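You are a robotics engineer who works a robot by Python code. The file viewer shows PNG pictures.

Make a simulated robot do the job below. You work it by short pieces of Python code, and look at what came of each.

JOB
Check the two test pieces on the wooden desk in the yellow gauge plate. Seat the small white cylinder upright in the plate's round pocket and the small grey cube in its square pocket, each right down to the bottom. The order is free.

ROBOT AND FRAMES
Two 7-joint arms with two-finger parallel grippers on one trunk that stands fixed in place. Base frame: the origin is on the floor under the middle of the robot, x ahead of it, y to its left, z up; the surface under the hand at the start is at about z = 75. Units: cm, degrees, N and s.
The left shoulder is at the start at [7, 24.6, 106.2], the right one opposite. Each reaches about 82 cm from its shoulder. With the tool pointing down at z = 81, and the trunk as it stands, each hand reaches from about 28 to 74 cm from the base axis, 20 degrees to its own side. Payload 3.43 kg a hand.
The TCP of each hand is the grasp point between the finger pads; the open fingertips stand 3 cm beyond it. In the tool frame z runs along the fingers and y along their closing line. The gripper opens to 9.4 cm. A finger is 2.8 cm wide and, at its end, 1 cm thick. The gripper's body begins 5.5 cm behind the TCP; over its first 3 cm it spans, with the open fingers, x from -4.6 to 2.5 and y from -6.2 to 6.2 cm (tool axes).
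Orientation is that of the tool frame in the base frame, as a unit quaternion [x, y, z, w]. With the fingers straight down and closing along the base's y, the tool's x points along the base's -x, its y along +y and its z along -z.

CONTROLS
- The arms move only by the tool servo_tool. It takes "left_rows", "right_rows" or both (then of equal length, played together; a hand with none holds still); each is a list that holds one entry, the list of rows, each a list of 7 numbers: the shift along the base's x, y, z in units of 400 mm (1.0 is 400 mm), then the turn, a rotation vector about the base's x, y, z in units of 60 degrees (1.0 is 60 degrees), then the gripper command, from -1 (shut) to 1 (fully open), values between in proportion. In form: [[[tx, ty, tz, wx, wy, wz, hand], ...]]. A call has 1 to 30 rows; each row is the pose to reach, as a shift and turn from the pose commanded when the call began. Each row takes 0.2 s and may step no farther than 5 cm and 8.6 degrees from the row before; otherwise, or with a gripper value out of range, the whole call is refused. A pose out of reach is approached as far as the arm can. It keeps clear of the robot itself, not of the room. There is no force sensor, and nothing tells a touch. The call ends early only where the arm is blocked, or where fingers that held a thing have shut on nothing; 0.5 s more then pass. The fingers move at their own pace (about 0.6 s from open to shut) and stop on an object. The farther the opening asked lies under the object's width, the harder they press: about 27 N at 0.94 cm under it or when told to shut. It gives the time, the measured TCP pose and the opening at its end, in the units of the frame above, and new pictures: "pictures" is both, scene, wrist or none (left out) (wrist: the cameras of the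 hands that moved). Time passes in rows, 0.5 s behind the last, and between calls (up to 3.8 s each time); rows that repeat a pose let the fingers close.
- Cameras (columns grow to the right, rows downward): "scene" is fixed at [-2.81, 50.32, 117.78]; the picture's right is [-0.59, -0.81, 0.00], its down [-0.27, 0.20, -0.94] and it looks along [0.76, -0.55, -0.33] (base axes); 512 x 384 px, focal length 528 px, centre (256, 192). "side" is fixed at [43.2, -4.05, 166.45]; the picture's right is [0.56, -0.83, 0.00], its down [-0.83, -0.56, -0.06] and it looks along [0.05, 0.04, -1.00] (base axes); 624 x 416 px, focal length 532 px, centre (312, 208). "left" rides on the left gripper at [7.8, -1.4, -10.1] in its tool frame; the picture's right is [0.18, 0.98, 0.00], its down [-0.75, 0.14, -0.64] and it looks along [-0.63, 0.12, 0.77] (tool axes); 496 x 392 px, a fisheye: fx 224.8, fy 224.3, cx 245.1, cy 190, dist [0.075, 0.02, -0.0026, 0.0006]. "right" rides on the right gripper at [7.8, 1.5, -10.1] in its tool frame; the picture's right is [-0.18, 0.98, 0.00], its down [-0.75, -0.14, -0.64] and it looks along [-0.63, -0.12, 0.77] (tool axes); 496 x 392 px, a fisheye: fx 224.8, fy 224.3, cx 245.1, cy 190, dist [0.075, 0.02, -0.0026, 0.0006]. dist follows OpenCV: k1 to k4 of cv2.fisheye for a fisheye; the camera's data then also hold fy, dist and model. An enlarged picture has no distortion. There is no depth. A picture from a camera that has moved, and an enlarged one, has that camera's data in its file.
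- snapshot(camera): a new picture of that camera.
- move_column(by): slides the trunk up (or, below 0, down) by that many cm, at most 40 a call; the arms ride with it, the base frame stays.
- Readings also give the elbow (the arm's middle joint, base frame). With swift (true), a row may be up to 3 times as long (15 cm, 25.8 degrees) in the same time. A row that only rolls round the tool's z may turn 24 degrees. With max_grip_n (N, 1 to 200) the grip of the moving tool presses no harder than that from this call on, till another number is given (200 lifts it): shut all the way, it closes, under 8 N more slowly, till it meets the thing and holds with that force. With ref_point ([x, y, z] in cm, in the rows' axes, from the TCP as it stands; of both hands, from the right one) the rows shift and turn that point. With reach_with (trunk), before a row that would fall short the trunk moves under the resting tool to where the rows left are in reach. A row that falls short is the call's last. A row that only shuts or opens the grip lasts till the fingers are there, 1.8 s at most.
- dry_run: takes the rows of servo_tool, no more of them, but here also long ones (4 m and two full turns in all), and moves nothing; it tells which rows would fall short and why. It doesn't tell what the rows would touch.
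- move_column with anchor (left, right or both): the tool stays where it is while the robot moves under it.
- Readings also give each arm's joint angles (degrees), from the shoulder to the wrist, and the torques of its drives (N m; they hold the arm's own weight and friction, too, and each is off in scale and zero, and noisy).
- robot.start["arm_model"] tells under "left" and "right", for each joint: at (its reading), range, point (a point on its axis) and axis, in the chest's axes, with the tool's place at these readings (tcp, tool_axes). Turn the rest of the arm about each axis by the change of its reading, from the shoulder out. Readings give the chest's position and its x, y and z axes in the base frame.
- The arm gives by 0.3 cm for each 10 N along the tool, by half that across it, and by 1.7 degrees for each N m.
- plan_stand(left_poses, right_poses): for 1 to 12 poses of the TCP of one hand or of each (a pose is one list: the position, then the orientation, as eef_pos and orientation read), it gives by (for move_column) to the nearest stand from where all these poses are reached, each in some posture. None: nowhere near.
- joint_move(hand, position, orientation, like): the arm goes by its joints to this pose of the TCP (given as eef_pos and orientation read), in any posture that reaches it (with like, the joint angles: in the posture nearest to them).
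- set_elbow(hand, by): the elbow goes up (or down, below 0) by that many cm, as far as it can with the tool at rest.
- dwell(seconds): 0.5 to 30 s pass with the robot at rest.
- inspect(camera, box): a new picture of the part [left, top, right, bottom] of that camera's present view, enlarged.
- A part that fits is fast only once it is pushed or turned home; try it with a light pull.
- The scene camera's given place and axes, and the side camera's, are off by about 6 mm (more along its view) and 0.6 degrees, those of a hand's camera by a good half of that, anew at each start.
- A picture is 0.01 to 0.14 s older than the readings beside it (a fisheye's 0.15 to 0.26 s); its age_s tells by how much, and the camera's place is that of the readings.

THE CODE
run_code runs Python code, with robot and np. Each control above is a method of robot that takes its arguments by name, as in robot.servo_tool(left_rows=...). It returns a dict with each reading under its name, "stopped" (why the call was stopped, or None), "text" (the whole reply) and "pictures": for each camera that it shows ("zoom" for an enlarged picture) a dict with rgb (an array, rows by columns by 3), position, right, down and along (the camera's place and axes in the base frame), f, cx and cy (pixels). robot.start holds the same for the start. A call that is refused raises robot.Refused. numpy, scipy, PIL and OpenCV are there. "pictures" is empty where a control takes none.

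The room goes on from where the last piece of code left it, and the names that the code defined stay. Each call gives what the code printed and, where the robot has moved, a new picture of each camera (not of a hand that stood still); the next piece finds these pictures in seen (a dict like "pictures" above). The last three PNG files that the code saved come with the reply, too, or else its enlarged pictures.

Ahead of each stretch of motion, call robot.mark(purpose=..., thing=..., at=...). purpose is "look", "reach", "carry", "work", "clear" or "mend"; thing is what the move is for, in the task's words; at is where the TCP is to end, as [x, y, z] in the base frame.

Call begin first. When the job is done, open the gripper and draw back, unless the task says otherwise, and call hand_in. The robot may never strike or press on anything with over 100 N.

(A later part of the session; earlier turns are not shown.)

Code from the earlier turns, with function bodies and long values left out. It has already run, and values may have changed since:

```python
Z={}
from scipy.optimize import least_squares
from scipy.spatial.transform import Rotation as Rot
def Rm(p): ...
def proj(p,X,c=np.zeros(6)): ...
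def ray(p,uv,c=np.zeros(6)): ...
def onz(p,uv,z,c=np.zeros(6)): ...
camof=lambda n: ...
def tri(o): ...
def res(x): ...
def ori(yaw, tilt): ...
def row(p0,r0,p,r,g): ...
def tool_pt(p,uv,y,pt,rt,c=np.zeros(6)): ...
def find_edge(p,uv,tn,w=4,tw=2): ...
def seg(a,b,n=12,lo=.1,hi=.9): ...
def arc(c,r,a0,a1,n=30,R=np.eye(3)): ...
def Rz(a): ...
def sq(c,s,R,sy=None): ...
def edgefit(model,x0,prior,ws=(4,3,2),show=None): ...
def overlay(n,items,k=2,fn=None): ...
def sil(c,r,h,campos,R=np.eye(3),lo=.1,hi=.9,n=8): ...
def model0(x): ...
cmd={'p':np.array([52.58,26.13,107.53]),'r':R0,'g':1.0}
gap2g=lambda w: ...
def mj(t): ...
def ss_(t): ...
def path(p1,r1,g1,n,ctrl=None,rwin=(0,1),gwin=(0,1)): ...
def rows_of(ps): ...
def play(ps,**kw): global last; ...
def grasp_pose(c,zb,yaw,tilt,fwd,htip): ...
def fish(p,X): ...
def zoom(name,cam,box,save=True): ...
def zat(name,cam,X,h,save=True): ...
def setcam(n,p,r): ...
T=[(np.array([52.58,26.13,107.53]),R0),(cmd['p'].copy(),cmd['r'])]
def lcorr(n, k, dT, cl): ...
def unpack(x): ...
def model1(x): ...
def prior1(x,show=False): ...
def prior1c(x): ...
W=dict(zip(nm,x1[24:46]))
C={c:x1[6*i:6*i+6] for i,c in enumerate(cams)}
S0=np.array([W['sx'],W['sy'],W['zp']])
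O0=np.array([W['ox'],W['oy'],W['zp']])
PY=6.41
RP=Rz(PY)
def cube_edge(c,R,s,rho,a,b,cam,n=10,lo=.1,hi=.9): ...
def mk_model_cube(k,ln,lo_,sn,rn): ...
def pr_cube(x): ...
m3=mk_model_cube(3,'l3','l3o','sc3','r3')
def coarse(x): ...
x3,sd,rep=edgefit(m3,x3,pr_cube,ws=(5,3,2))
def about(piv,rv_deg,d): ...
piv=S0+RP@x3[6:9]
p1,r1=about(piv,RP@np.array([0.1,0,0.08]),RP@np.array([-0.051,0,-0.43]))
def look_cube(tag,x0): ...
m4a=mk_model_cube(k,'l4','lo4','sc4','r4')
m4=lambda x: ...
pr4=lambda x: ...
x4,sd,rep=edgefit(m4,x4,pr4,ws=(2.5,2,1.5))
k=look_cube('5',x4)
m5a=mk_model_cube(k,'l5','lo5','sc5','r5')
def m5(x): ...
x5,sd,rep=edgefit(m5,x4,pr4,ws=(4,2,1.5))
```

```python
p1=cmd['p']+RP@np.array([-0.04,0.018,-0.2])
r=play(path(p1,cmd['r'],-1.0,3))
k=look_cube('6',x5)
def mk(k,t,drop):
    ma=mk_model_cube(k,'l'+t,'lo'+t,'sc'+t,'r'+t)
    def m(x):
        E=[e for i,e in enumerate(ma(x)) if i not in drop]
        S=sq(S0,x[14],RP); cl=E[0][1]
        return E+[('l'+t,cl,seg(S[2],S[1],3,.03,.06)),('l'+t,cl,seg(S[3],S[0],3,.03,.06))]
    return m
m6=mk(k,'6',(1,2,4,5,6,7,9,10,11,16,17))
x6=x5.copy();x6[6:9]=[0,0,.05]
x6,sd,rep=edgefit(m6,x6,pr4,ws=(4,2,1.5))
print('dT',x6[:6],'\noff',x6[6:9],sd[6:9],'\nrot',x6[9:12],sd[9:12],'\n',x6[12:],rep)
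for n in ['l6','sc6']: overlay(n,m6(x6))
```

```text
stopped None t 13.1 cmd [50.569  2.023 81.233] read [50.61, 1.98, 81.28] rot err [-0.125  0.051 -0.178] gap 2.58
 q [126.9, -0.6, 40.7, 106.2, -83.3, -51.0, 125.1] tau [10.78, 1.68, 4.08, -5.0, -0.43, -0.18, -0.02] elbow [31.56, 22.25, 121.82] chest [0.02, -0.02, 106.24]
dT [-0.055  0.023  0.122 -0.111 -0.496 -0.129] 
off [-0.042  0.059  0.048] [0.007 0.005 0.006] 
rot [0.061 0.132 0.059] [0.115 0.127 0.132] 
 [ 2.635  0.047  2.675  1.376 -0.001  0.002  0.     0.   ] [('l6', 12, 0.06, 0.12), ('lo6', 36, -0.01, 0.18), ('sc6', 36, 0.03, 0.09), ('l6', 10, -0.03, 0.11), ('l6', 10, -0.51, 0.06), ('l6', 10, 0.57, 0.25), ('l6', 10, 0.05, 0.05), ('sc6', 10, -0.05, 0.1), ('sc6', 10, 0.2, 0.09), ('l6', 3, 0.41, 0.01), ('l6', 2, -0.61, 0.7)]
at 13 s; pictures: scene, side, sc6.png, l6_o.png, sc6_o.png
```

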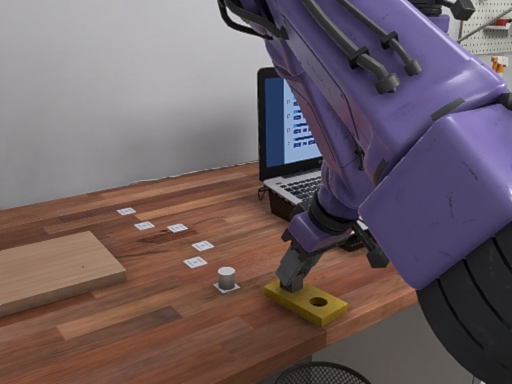

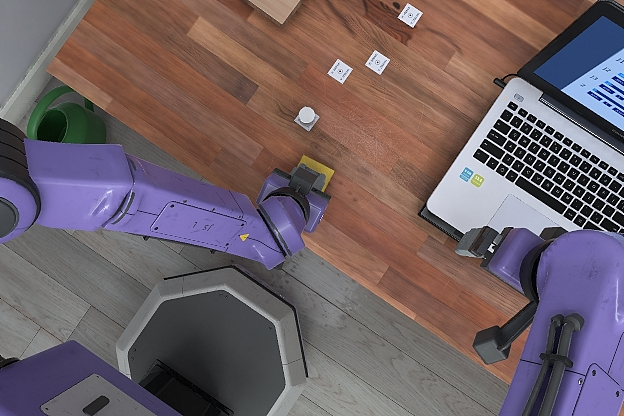

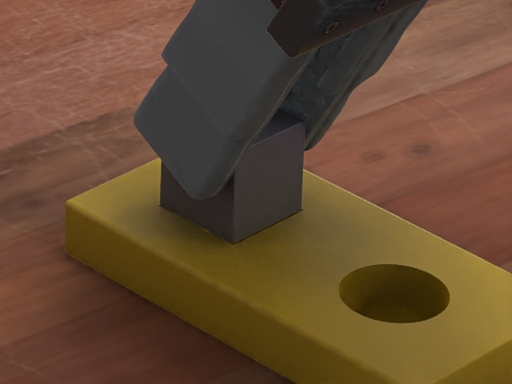

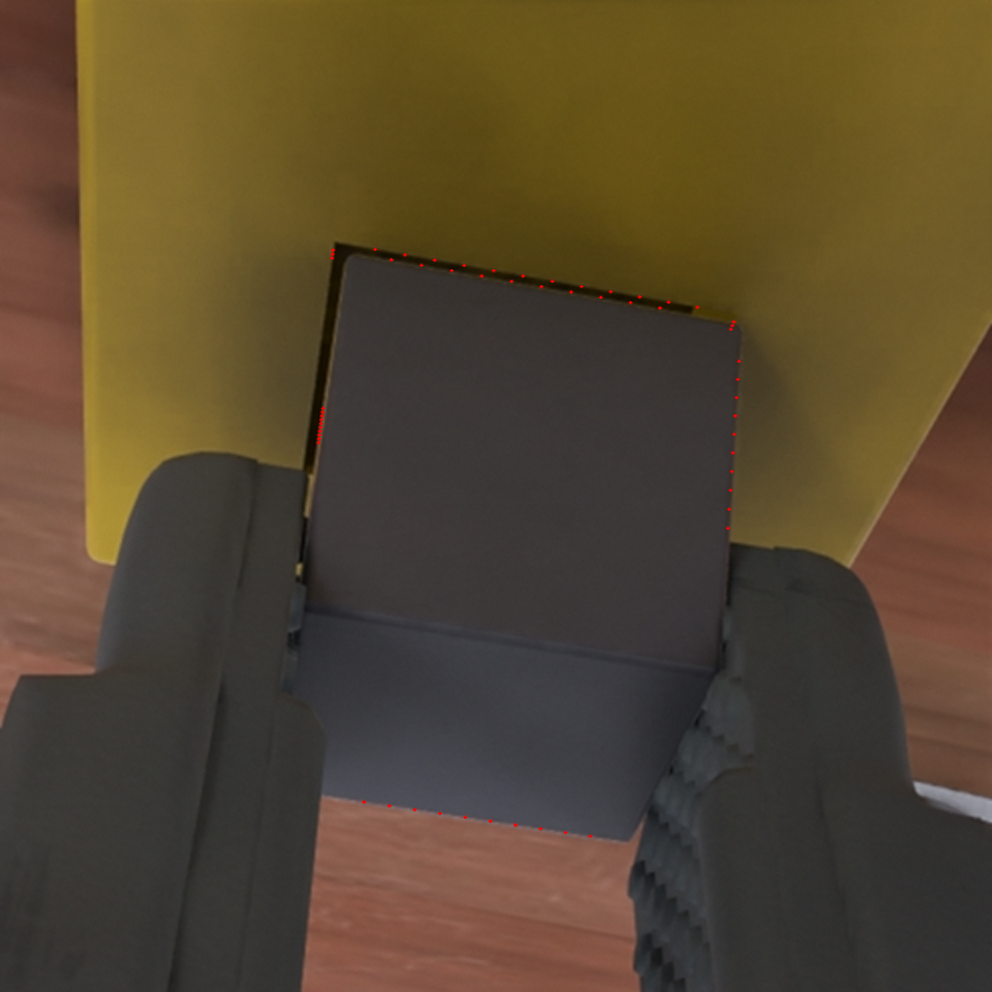

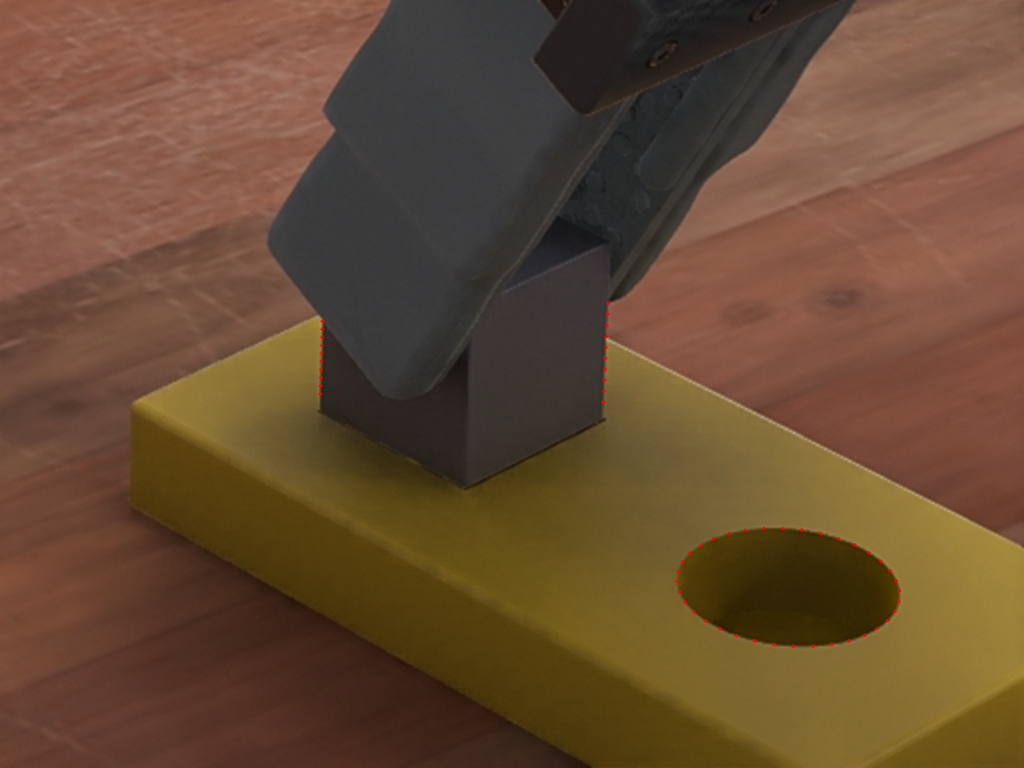

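```python
p0=cmd['p'].copy()
ps=[(p0+RP@np.array(d),cmd['r'],-1.0) for d in [(0.02,-0.03,0),(0.035,-0.048,-0.02),(0.035,-0.048,-0.08),(0.035,-0.048,-0.18),(0.035,-0.048,-0.3)]]
r=play(ps)
k=look_cube('7',x6)
def mk2(k,t):
    ma=mk_model_cube(k,'l'+t,'lo'+t,'sc'+t,'r'+t)
    def m(x):
        E=ma(x); 
        return [E[i] for i in (0,3,8,14,15,19)]
    return m
# cube pose from the camera pose (cube rigid in the hand)
def campose(k,dT):
    p,r=T[k]; r2=Rot.from_rotvec(np.radians(dT[3:]))*r; return p+dT[:3],r2
pt,rt=campose(k-1,x6[:6]); inhand=rt.inv().apply(S0+RP@x6[6:9]-pt)
def fitcam(k,t,d0):
    def m(d):
        cl=lcorr('l'+t,k,d,C['l']); S=sq(S0,2.676,RP)
        return [('lo'+t,cl,arc(O0,1.377,0,355,72))]
    d,sd,rep=edgefit(m,d0,lambda d:np.r_[(d[:3]-d0[:3])/.3,(d[3:]-d0[3:])/.05],ws=(25,10,3,2))
    pt,rt=campose(k,d); print('dT',d,rep,'cube off',RP.T@(pt+rt.apply(inhand)-S0)); return d
d7=fitcam(k,'7',x6[:6])
```

```text
stopped None t 14.3 cmd [50.609  1.979 80.933] read [50.57, 1.93, 81.27] rot err [-0.111 -0.2   -0.175] gap 2.58
 q [126.8, -0.8, 40.6, 106.1, -83.5, -50.9, 125.4] tau [7.66, 0.31, 3.35, -3.35, -0.1, 0.37, 0.01] elbow [31.77, 22.29, 121.67] chest [-0.1, 0.09, 106.09]
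dT [-0.119  0.007  0.355 -0.112 -0.486 -0.129] [('lo7', 72, -0.02, 0.11)] cube off [-0.073  0.002 -0.019]
at 14 s; pictures: scene, side, l7.png, sc7.png
```

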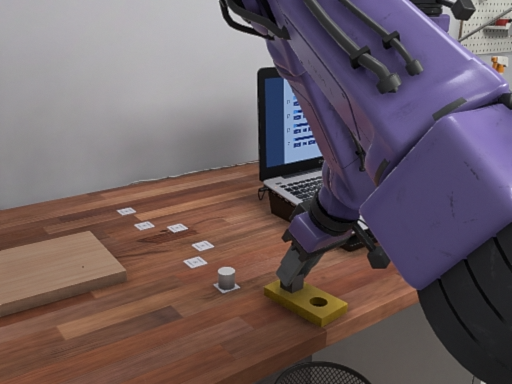

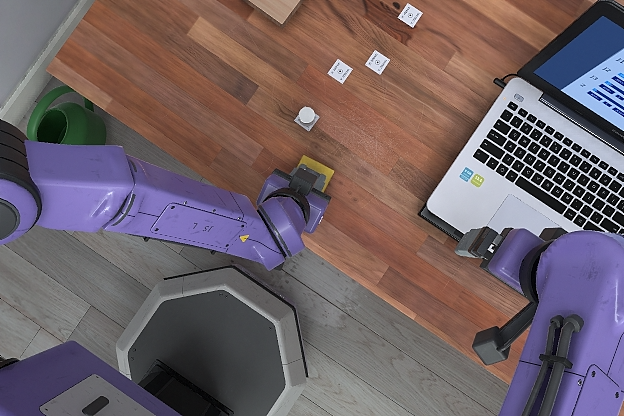

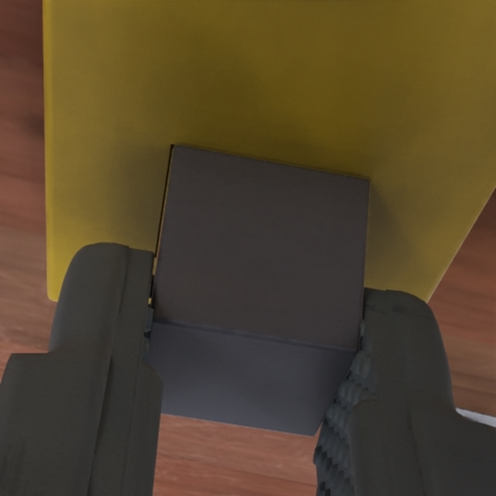

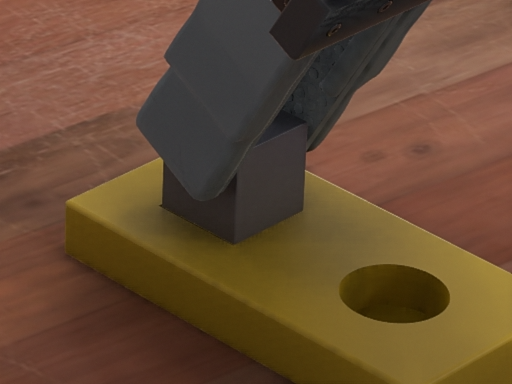

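```python
robot.mark(purpose='work',thing='small grey cube',at=[50.65,1.98,79.95])
p0=cmd['p'].copy()
ps=[(p0+RP@np.array(d),cmd['r'],-1.0) for d in [(0.02,0,0.08),(0.05,-0.005,0.10),(0.08,-0.01,0.10),(0.10,-0.01,0.06),(0.10,-0.01,0.0)]]
r=play(ps)
k=look_cube('8',x6)
d8=fitcam(k,'8',x6[:6])
```

```text
stopped None t 15.6 cmd [50.71   1.981 80.933] read [50.53, 1.86, 81.21] rot err [-0.131  0.161 -0.176] gap 2.61
 q [126.7, -0.7, 40.7, 105.9, -83.1, -50.9, 124.9] tau [8.37, 0.73, 2.99, -4.51, -0.44, 0.2, 0.04] elbow [31.35, 22.22, 121.6] chest [-0.12, 0.09, 106.08]
dT [-0.194 -0.007  0.35  -0.119 -0.448 -0.128] [('lo8', 72, -0.03, 0.17)] cube off [-0.053 -0.014 -0.025]
at 16 s; pictures: scene, side, l8.png, sc8.png
```

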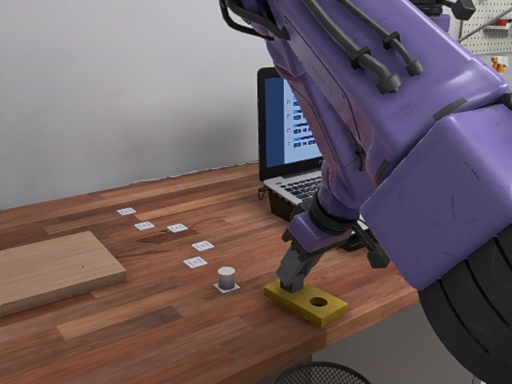

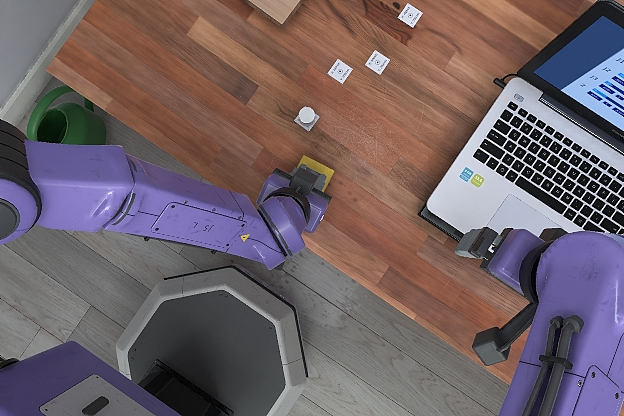

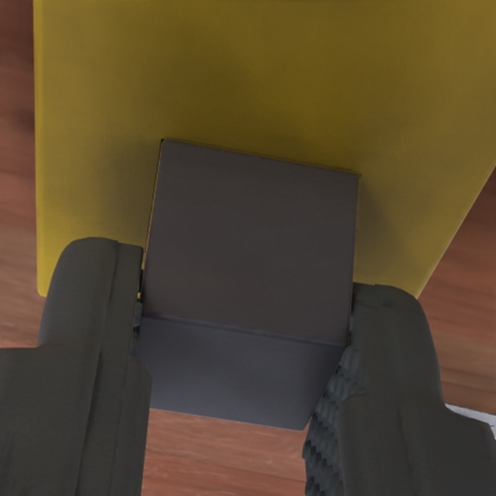

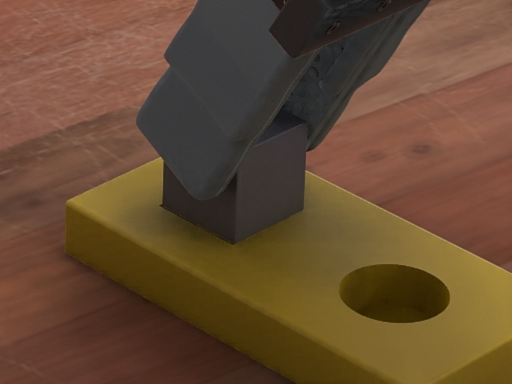

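```python
p0=cmd['p'].copy()
ps=[(p0+RP@np.array(d),cmd['r'],-1.0) for d in [(0.0,0,0.08),(0.01,0.005,0.14),(0.02,0.01,0.18)]]
r=play(ps)
k=look_cube('9',x6)
d9=fitcam(k,'9',x6[:6])
```

```text
stopped None t 16.3 cmd [50.729  1.993 81.113] read [50.72, 1.94, 81.28] rot err [-0.131  0.161 -0.176] gap 2.58
 q [126.7, -0.7, 40.7, 105.8, -83.0, -50.8, 124.7] tau [10.44, 1.9, 3.32, -4.74, -0.49, -0.1, 0.04] elbow [31.35, 22.22, 121.6] chest [-0.09, 0.08, 106.07]
dT [-0.17  -0.018  0.14  -0.12  -0.439 -0.128] [('lo9', 72, -0.02, 0.18)] cube off [-0.011 -0.017 -0.055]
at 16 s; pictures: scene, side, l9.png, sc9.png
```

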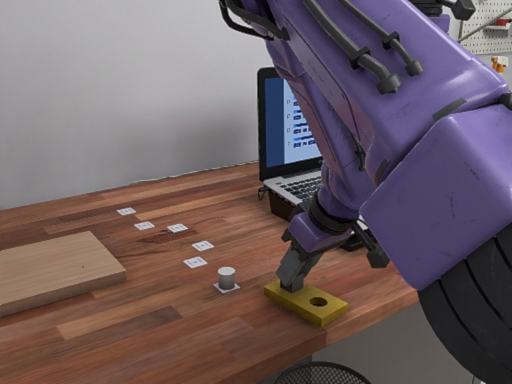

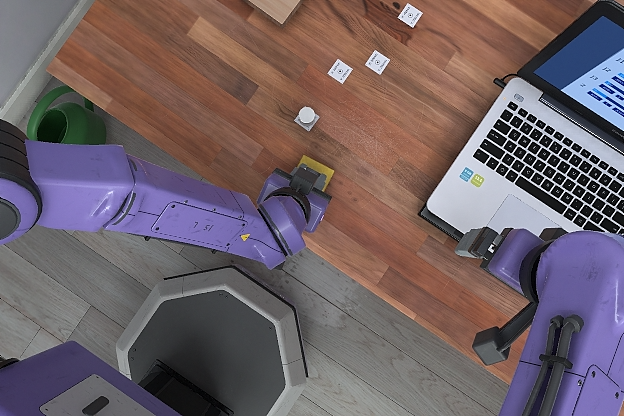

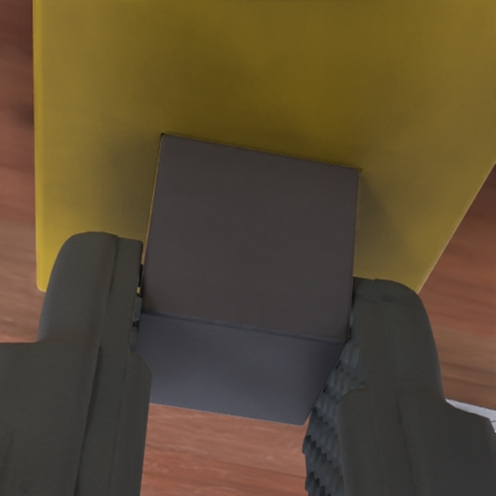

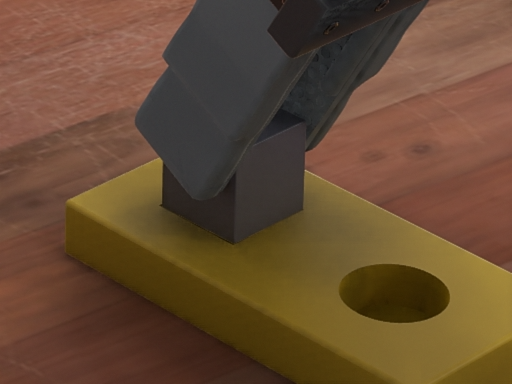

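```python
r=play(path(cmd['p']+RP@np.array([0,0.01,-0.5]),cmd['r'],-1.0,4))
k=look_cube('10',x6)
d10=fitcam(k,'10',d9)
```

```text
stopped None t 17.3 cmd [50.727  2.003 80.613] read [50.71, 1.88, 80.63] rot err [-0.044  0.055 -0.038] gap 2.58
 q [126.1, -1.3, 40.2, 105.4, -83.9, -50.5, 125.5] tau [12.15, 1.64, 4.51, -5.57, -0.64, -0.15, -0.01] elbow [31.78, 22.08, 121.15] chest [-0.03, 0.06, 106.11]
dT [-0.127 -0.05   0.171 -0.113 -0.398 -0.128] [('lo10', 72, -0.02, 0.15)] cube off [ 0.025 -0.043 -0.525]
at 17 s; pictures: scene, left, side, l10.png, sc10.png
```

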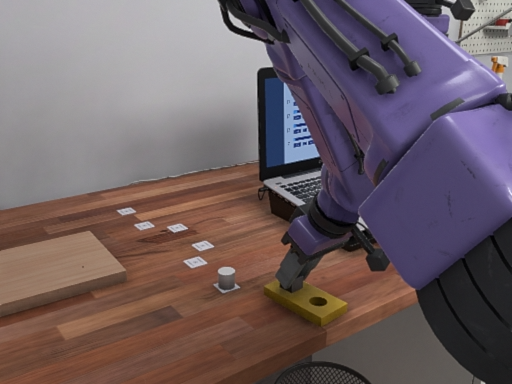

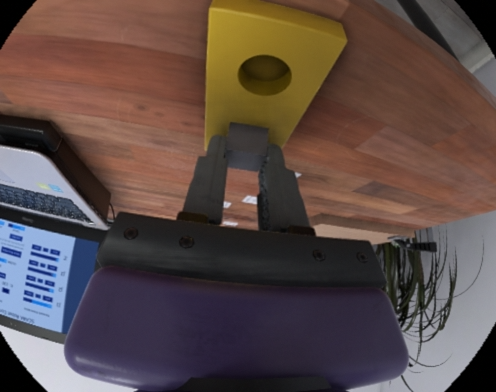

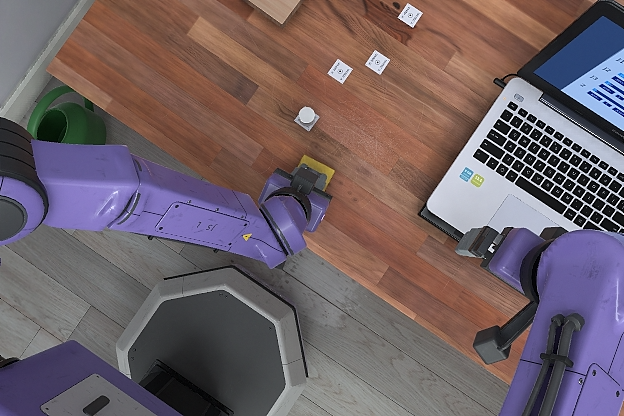

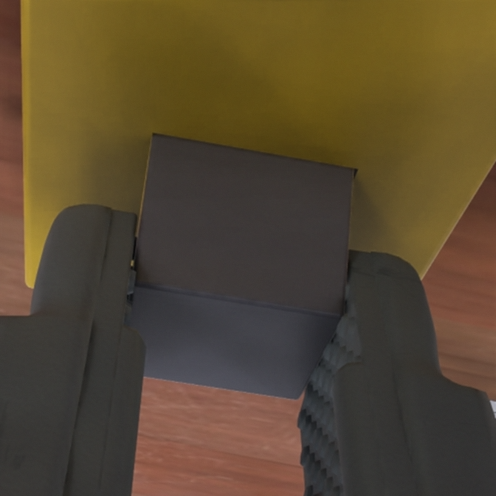

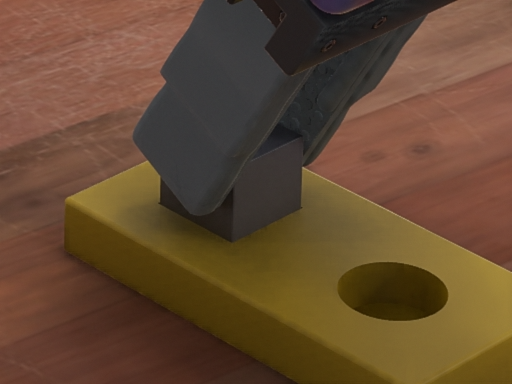

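```python
p1=cmd['p']+RP@np.array([-0.02,0.03,-0.9])
robot.mark(purpose='work',thing='small grey cube',at=[float(v) for v in p1])
r=play(path(p1,cmd['r'],-1.0,5))
k=look_cube('11',x6)
d11=fitcam(k,'11',d10+[0,0,.15,0,0,0])
```

```text
stopped None t 18.7 cmd [50.704  2.03  79.713] read [50.73, 1.83, 80.08] rot err [-0.15  -0.565  0.047] gap 2.58
 q [124.8, -1.6, 39.9, 105.3, -86.3, -50.8, 127.6] tau [8.12, 1.24, 3.11, -3.22, 0.04, 0.18, -0.06] elbow [31.96, 21.63, 120.68] chest [-0.04, -0.06, 106.36]
dT [-0.153 -0.064  0.342 -0.112 -0.501 -0.128] [('lo11', 72, 0.06, 0.29)] cube off [-0.014 -0.025 -1.251]
at 19 s; pictures: scene, left, side, l11.png, sc11.png
```

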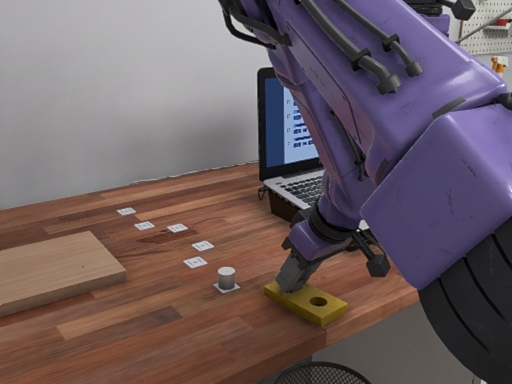

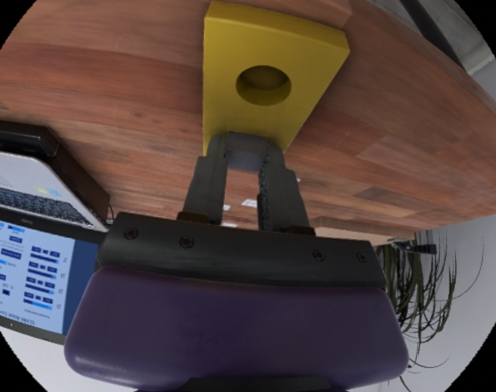

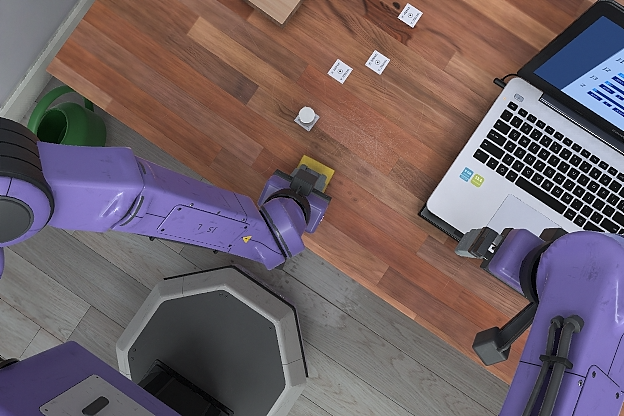

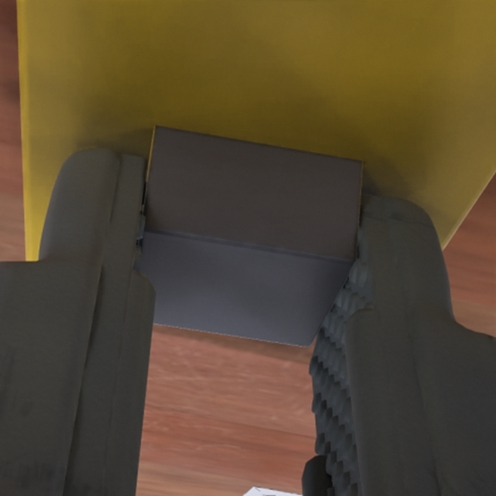

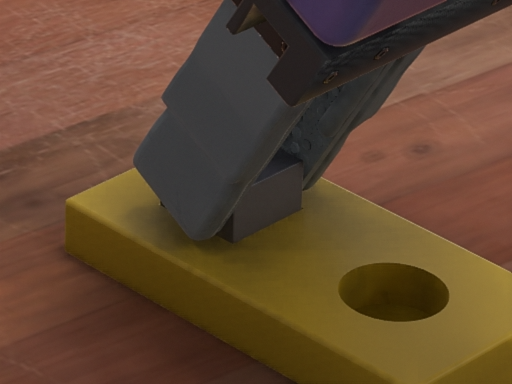

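```python
p1=cmd['p']+[0,0,0.2]
robot.mark(purpose='clear',thing='small grey cube',at=[float(v) for v in p1+[0,0,3]])
pc,rc=grasp_pose((W['yx'],W['yy']),W['zd'],0,0,0,1.42)
rel=[(p1,cmd['r'],-1.0),(p1,cmd['r'],gap2g(3.6))]
sv=dict(cmd); cmd['p'],cmd['r'],cmd['g']=rel[-1]
go=path(pc,rc,gap2g(4.6),15,ctrl=[p1+[-1,0,8],pc+[0,0,6],pc+[0,0,5]],rwin=(.12,.72),gwin=(0,.4))
cmd.update(sv)
po,_=grasp_pose(O0,W['zp']-1.2,0,0,0,1.42)
t=robot.dry_run(left_rows=rows_of(rel+go+[(pc+[0,0,6],rc,0),(po+[0,0,6],rc,0),(po,rc,0)]))['text'];print(t)
for p,r_,g in go: print(p+3.1*r_.as_matrix()[:,2],round(g,2))
if t.startswith('every'):
    play(rel)
    robot.mark(purpose='reach',thing='small white cylinder',at=[float(v) for v in pc])
    play(go)
    T.append((cmd['p'].copy(),cmd['r'])); k12=len(T)-1
    zat('l12','left',[W['yx'],W['yy'],76.3],50); setcam('l12',*T[k12])
    zat('sc12c','scene',[W['yx'],W['yy'],77],32)
    zoom('sc12','scene',[258,265,354,337])
    zoom('r12','right',[350,0,425,75],False)
    zoom('side12','side',[255,150,351,236],False)
```

```text
every row is in reach
[52.204  2.216 77.626] -0.2
[52.202  2.296 78.64 ] -0.16
[52.418  2.568 79.891] -0.13
[53.025  3.123 81.039] -0.09
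[54.072  3.969 81.858] -0.06
[55.433  5.011 82.245] -0.02
[56.878  6.091 82.204] -0.02
[58.166  7.051 81.8  ] -0.02
[59.138  7.781 81.117] -0.02
[59.762  8.248 80.235] -0.02
[60.119  8.492 79.232] -0.02
[60.273  8.588 78.204] -0.02
[60.313  8.612 77.279] -0.02
[60.317  8.615 76.612] -0.02
[60.317  8.615 76.361] -0.02
stopped None t 19.3 cmd [50.704  2.03  79.913] read [50.65, 1.97, 79.87] rot err [ 0.029 -0.192 -0.256] gap 3.58
 q [124.7, -1.5, 39.9, 105.2, -85.8, -50.8, 127.0] tau [11.36, 2.12, 4.46, -4.79, -0.41, -0.3, -0.1] elbow [31.92, 21.86, 120.76] chest [0.03, 0.0, 106.33]
stopped None t 22.7 cmd [60.317  8.615 79.461] read [60.3, 8.6, 79.41] rot err [ 0.229 -0.115 -0.115] gap 4.72
 q [102.8, 10.6, 52.3, 63.8, -39.1, -77.8, 64.5] tau [16.47, -1.11, 5.98, -4.99, -0.36, 0.09, -0.03] elbow [35.84, 27.67, 110.81] chest [0.05, 0.0, 106.29]
at 23 s; pictures: scene, left, side, l12.png, sc12c.png, sc12.png
```

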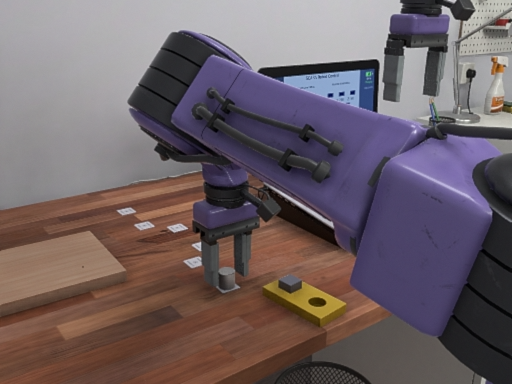

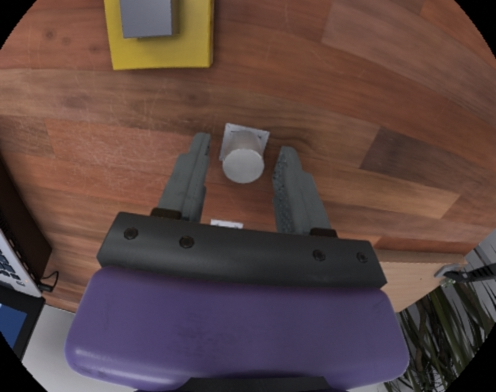

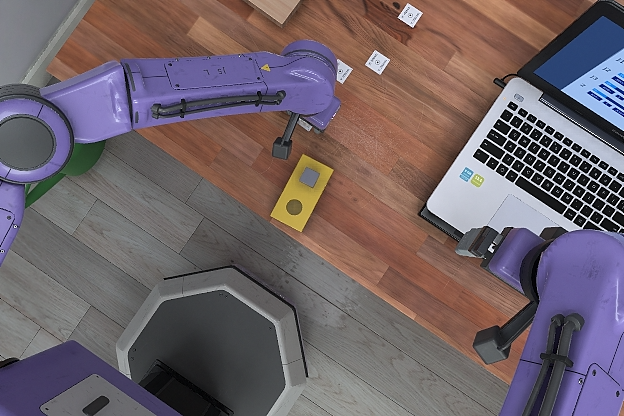

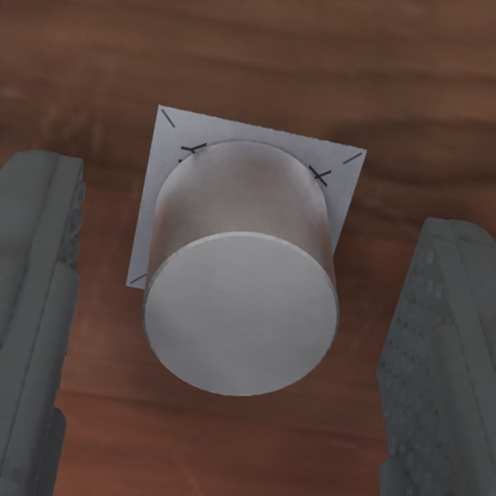

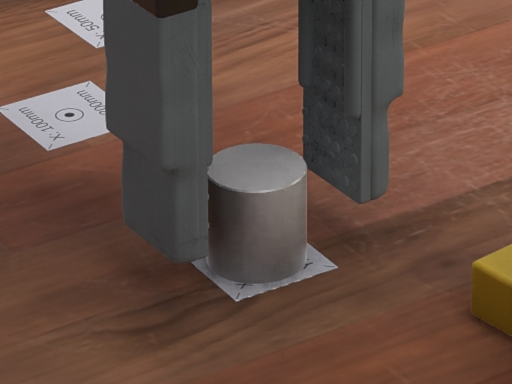

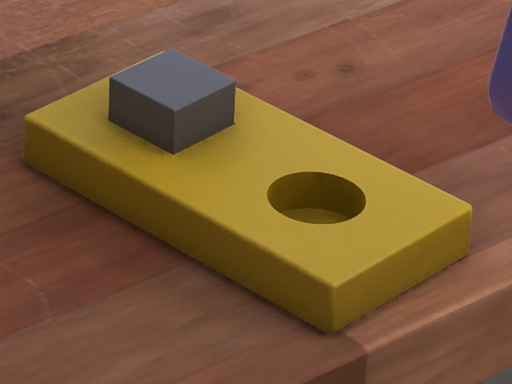

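```python
def mplate(x,tags=('sc12','r12','side12')):
    O=np.array([x[0],x[1],W['zp']]); R=Rz(x[2]); Sc=O+R@np.array([np.linalg.norm(S0-O0),0,x[3]]); K=sq(Sc,2.62,R); E=[]
    for n,c in zip(tags,('sc','r','side')):
        E.append((n,C[c],arc(O,1.377,0,350,36)))
    for n,c,ii in zip(tags,('sc','r','side'),([0,1],[3,0],[0,3])):
        E+=[(n,C[c],seg(K[i],K[(i+1)%4])) for i in ii]
    return E
o=onz(Z['sc12'],(316.5,197.5),W['zp'],C['sc']);print(o)
xp,sd,rep=edgefit(mplate,[o[0],o[1],6.0,1.42],lambda x:np.array([(x[2]-6.2)/3]),ws=(5,3,2))
print(xp,sd,rep)
O1=np.array([xp[0],xp[1],W['zp']])
Yc=np.array([W['yx'],W['yy'],W['zd']])
def mc(x):
    cl=lcorr('l12',k12,x[:6],C['l']); Lb=sq(np.array([W['lx'],W['ly'],W['zd']+.02]),W['ls'],Rz(W['lyaw']))
    return [('l12',cl,e) for e in [seg(Lb[2],Lb[3]),seg(Lb[1],Lb[2]),seg(Lb[3],Lb[0],8,.1,.45),arc(Yc+[0,0,x[7]],x[6],-80,80,20)]]
xc,sd,rep=edgefit(mc,[0,0,.05,0,0,0,1.35,2.79],lambda x:np.r_[x[:3]/.2,x[3:6]/.2,(x[7]-2.79)/.02],ws=(12,5,2))
print(xc,sd,rep)
overlay('l12',mc(xc));overlay('sc12',mplate(xp));overlay('side12',mplate(xp))
```

```text
[46.274  1.656 76.555]
[46.269  1.664  7.151  1.476] [0.003 0.003 0.059 0.004] [('sc12', 36, 0.1, 0.14), ('r12', 22, 0.32, 1.29), ('side12', 36, -0.1, 0.18), ('sc12', 12, -0.11, 0.53), ('sc12', 12, 0.05, 0.17), ('r12', 12, 0.2, 0.21), ('r12', 12, 0.01, 0.18), ('side12', 12, -1.14, 0.22), ('side12', 1, -1.4, 0.0)]
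[-0.001 -0.007  0.148  0.152 -0.101 -0.071  1.342  2.823] [0.016 0.006 0.017 0.083 0.194 0.099 0.006 0.012] [('l12', 12, 0.02, 0.13), ('l12', 12, -0.07, 0.07), ('l12', 8, -0.08, 0.06), ('l12', 20, 0.01, 0.35)]
at 23 s; pictures: l12_o.png, sc12_o.png, side12_o.png
```

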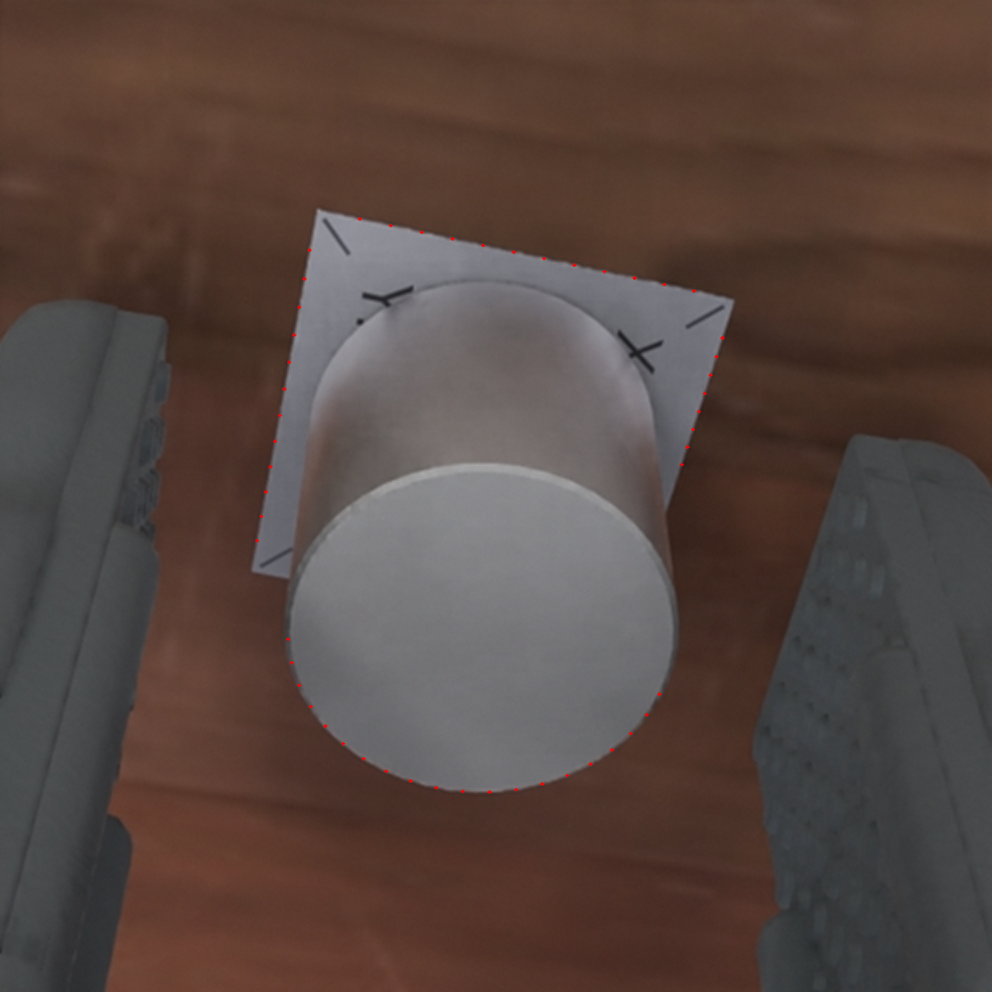

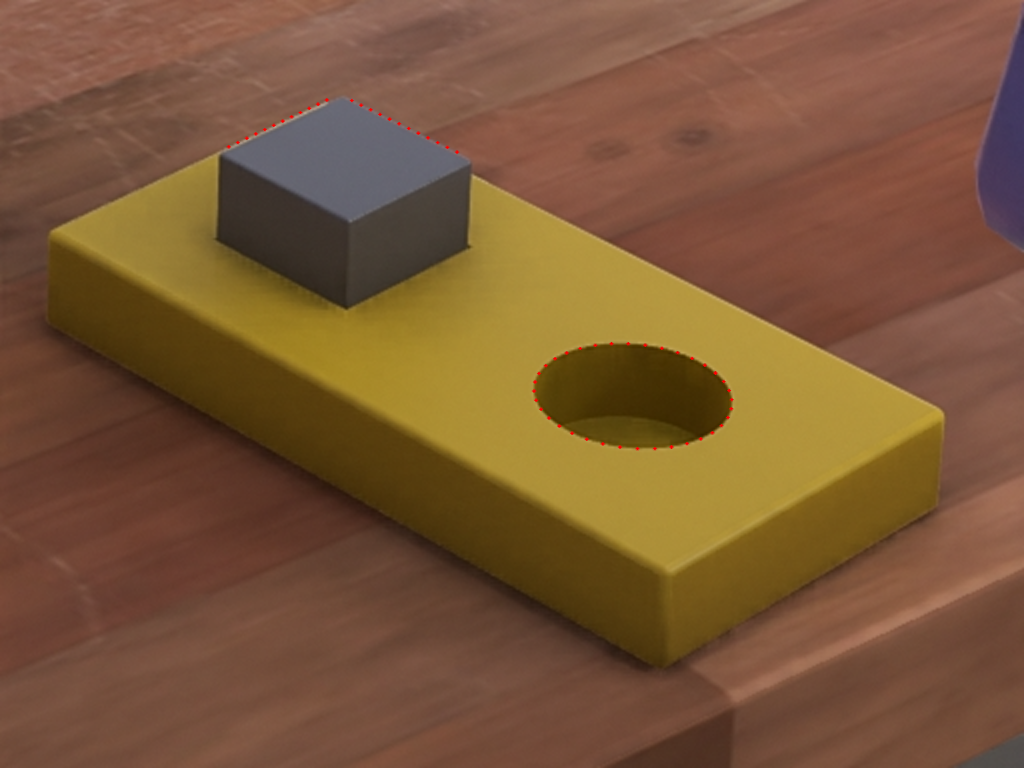

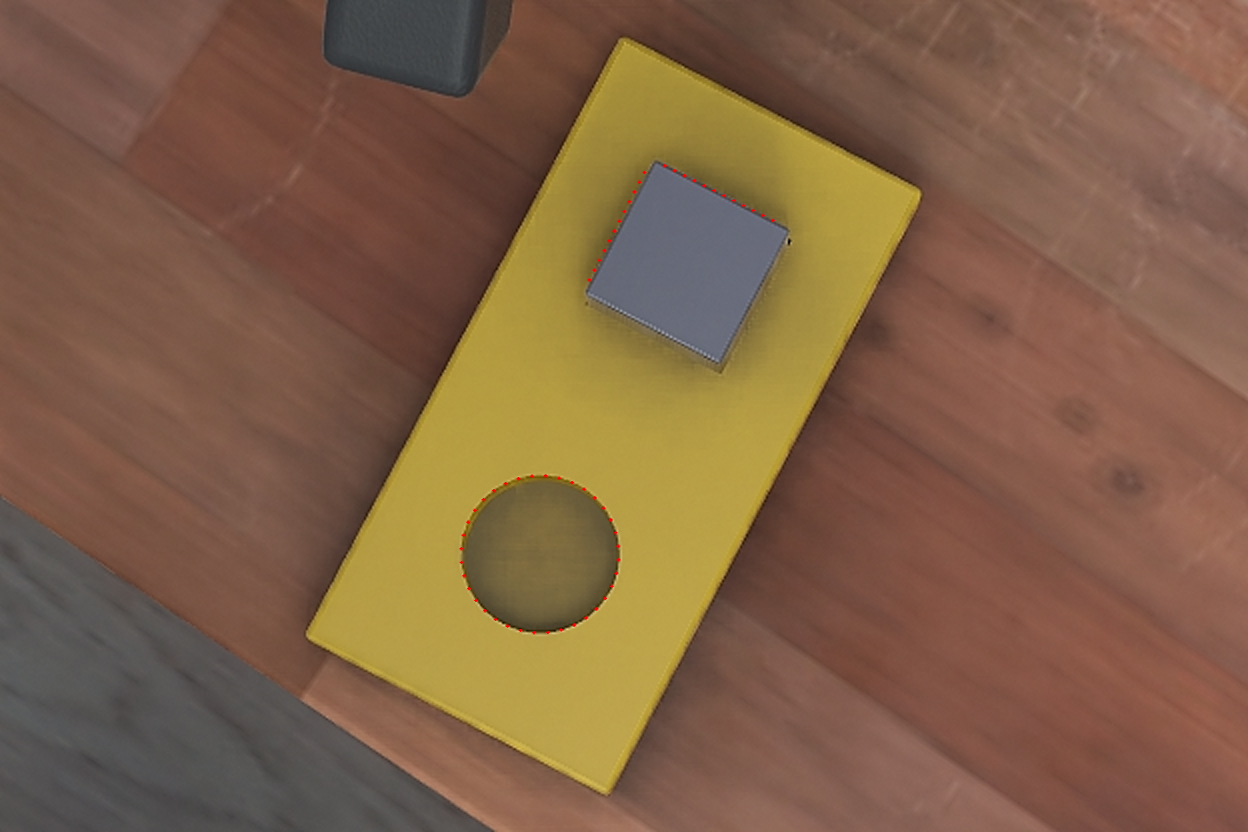

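```python
r=play([(cmd['p'],cmd['r'],-1.0)],max_grip_n=15)
assert 2.4<r['left_finger_gap']<2.9
ph=cmd['p']+(O1-Yc)+[0,0,0.4]
ps=path(ph,cmd['r'],-1.0,16,ctrl=[cmd['p']+[0,0,8],ph+[0,0,8],ph+[0,0,3]])
for p,_,_ in ps: print(p-cmd['p']+Yc)
robot.mark(purpose='carry',thing='small white cylinder',at=[float(v) for v in ph-[0,0,1.6]])
r=play(ps)
def look_cyl(t):
    T.append((cmd['p'].copy(),cmd['r'])); k=len(T)-1
    zoom('l'+t,'left',[202,106,286,190]); setcam('l'+t,*T[k])
    zat('sc'+t,'scene',O1+[0,0,1],32); zat('r'+t,'right',O1+[0,0,1],28)
    return k
k=look_cyl('13')
```

```text
stopped None t 23.9 cmd [60.317  8.615 79.461] read [60.32, 8.56, 79.38] rot err [ 0.229 -0.115 -0.115] gap 2.62
 q [102.7, 10.5, 52.3, 63.5, -39.0, -77.8, 64.4] tau [16.83, -1.25, 6.3, -4.28, -0.26, 0.06, 0.04] elbow [35.52, 27.55, 110.94] chest [0.04, 0.0, 106.29]
[60.307  8.61  75.296]
[60.17   8.542 76.25 ]
[59.685  8.302 77.586]
[58.663  7.797 79.055]
[57.063  7.005 80.409]
[55.016  5.992 81.441]
[52.781  4.886 82.013]
[50.659  3.836 82.076]
[48.896  2.964 81.67 ]
[47.626  2.336 80.912]
[46.848  1.95  79.963]
[46.458  1.757 78.992]
[46.31   1.684 78.137]
[46.273  1.666 77.49 ]
[46.269  1.664 77.092]
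[46.269  1.664 76.955]
stopped None t 27.6 cmd [46.269  1.664 81.475] read [46.29, 1.5, 81.35] rot err [-0.115  0.115 -0.115] gap 2.62
 q [116.8, 10.4, 51.1, 97.1, -44.7, -66.5, 87.2] tau [13.76, 0.15, 6.82, -4.26, -0.26, 0.15, -0.01] elbow [33.8, 27.6, 117.77] chest [0.05, 0.01, 106.3]
Traceback (most recent call last):
  File "code26", line 14, in <module>
    k=look_cyl('13')
  File "code26", line 12, in look_cyl
    zat('sc'+t,'scene',O1+[0,0,1],32); zat('r'+t,'right',O1+[0,0,1],28)
                                       ~~~^^^^^^^^^^^^^^^^^^^^^^^^^^^^^
  File "code11", line 17, in zat
    return zoom(name,cam,[u[0]-w,u[1]-h,u[0]+w,u[1]+h],save)
  File "code11", line 10, in zoom
    p=robot.inspect(camera=cam,box=[int(b) for b in box])['pictures']['zoom']; Z[name]=p
      ~~~~~~~~~~~~~^^^^^^^^^^^^^^^^^^^^^^^^^^^^^^^^^^^^^^
Refused: -7 is not a number from 0 to 392
at 28 s; pictures: scene, left, side, l13.png, sc13.png
```

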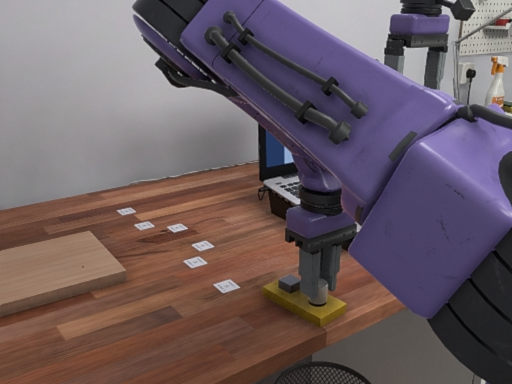

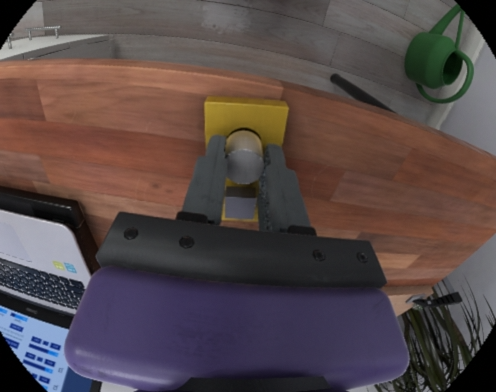

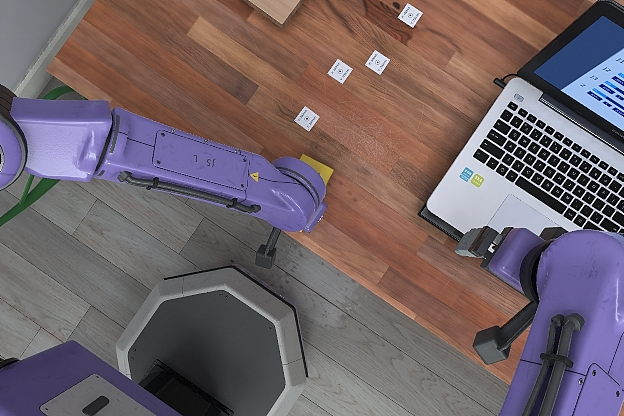

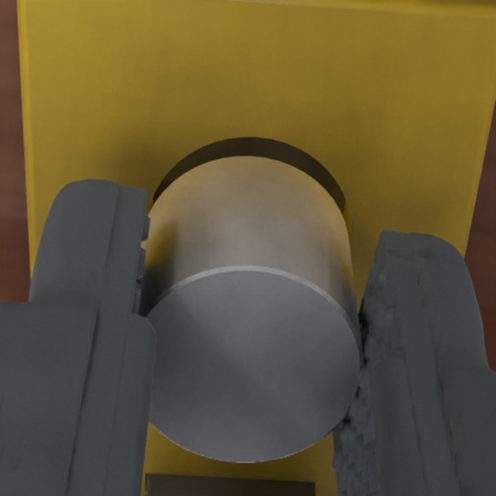

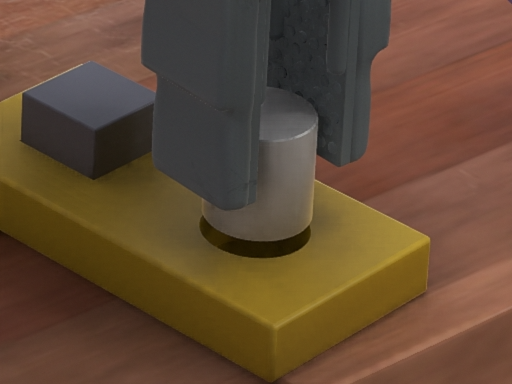

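```python
def look_cyl(t):
    T.append((cmd['p'].copy(),cmd['r'])); k=len(T)-1
    zoom('l'+t,'left',[202,106,286,190]); setcam('l'+t,*T[k])
    zat('sc'+t,'scene',O1+[0,0,1],32); zoom('r'+t,'right',[365,0,421,56])
    return k
zoom('r13','right',[365,0,421,56])
CH=0.04
def mk_cyl(k,t,drop=()):
  def m(x):
    dT=x[:6]; b=O1+x[6:9]; R=Rot.from_rotvec(np.radians([x[9],x[10],0])).as_matrix(); r_,h,orad=x[11:14]
    cs=C['sc']+np.r_[0,0,0,x[14:16],0]; cl=lcorr('l'+t,k,dT,C['l']); L='l'+t; S='sc'+t
    E=[(L,cl,arc(O1,orad,125,245,30)),(L,cl,arc(b+CH*R[:,2],r_,130,240,30,R)),(L,cl,arc(b+h*R[:,2],r_-CH,-45,50,20,R)),
       (S,cs,arc(O1,orad,50,220,30)),(S,cs,arc(b,r_-CH,90,180,20,R))]
    s1,s2=sil(b,r_,h,Z[S]['position'],R,.08,.7,12)[0],sil(b,r_,h,Z[S]['position'],R,.04,.12,3)[1]
    E+=[(S,cs,s1),(S,cs,s2)]
    pc=Z[L]['position']+Rm(Z[L])@cl[:3]
    E+=[(L,cl,sil(b,r_,h,pc,R,.1,.4,6)[1])]
    return [e for i,e in enumerate(E) if i not in drop]
  return m
def pr_cyl(x): return np.r_[x[:3]/.3,x[3:6]/.25,x[9:11]/.5,(x[11:14]-[1.355,2.82,1.377])/[.02,.03,.003],x[14:16]/.003,(x[8]-(T[kk][0][2]+x[2]-T[k12][0][2]-xc[2]+W['zd']-W['zp']))/.05]
kk=len(T)-1
m13=mk_cyl(kk,'13')
y=np.r_[0,0,.15,0,0,0,0,0,.4,0,0,1.355,2.82,1.377,0,0]
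y,sd,rep=edgefit(m13,y,pr_cyl,ws=(8,5,3,2))
print('dT',y[:6],'\noff',y[6:9],sd[6:9],'\nrot',y[9:11],sd[9:11],'\n',y[11:],rep)
for n in ['l13','sc13']: overlay(n,m13(y))
```

```text
dT [ 0.013 -0.048  0.097  0.113 -0.364 -0.037] 
off [ 0.059 -0.039  0.419] [0.007 0.004 0.008] 
rot [ 0.149 -0.494] [0.235 0.27 ] 
 [ 1.382  2.844  1.379 -0.002 -0.003] [('l13', 30, -0.07, 0.08), ('l13', 30, 0.05, 0.11), ('l13', 20, -0.08, 0.33), ('sc13', 30, 0.14, 0.13), ('sc13', 20, -0.06, 0.11), ('sc13', 12, -0.35, 0.59), ('sc13', 3, -1.23, 1.15), ('l13', 6, -0.06, 0.17)]
at 28 s; pictures: r13.png, l13_o.png, sc13_o.png
```

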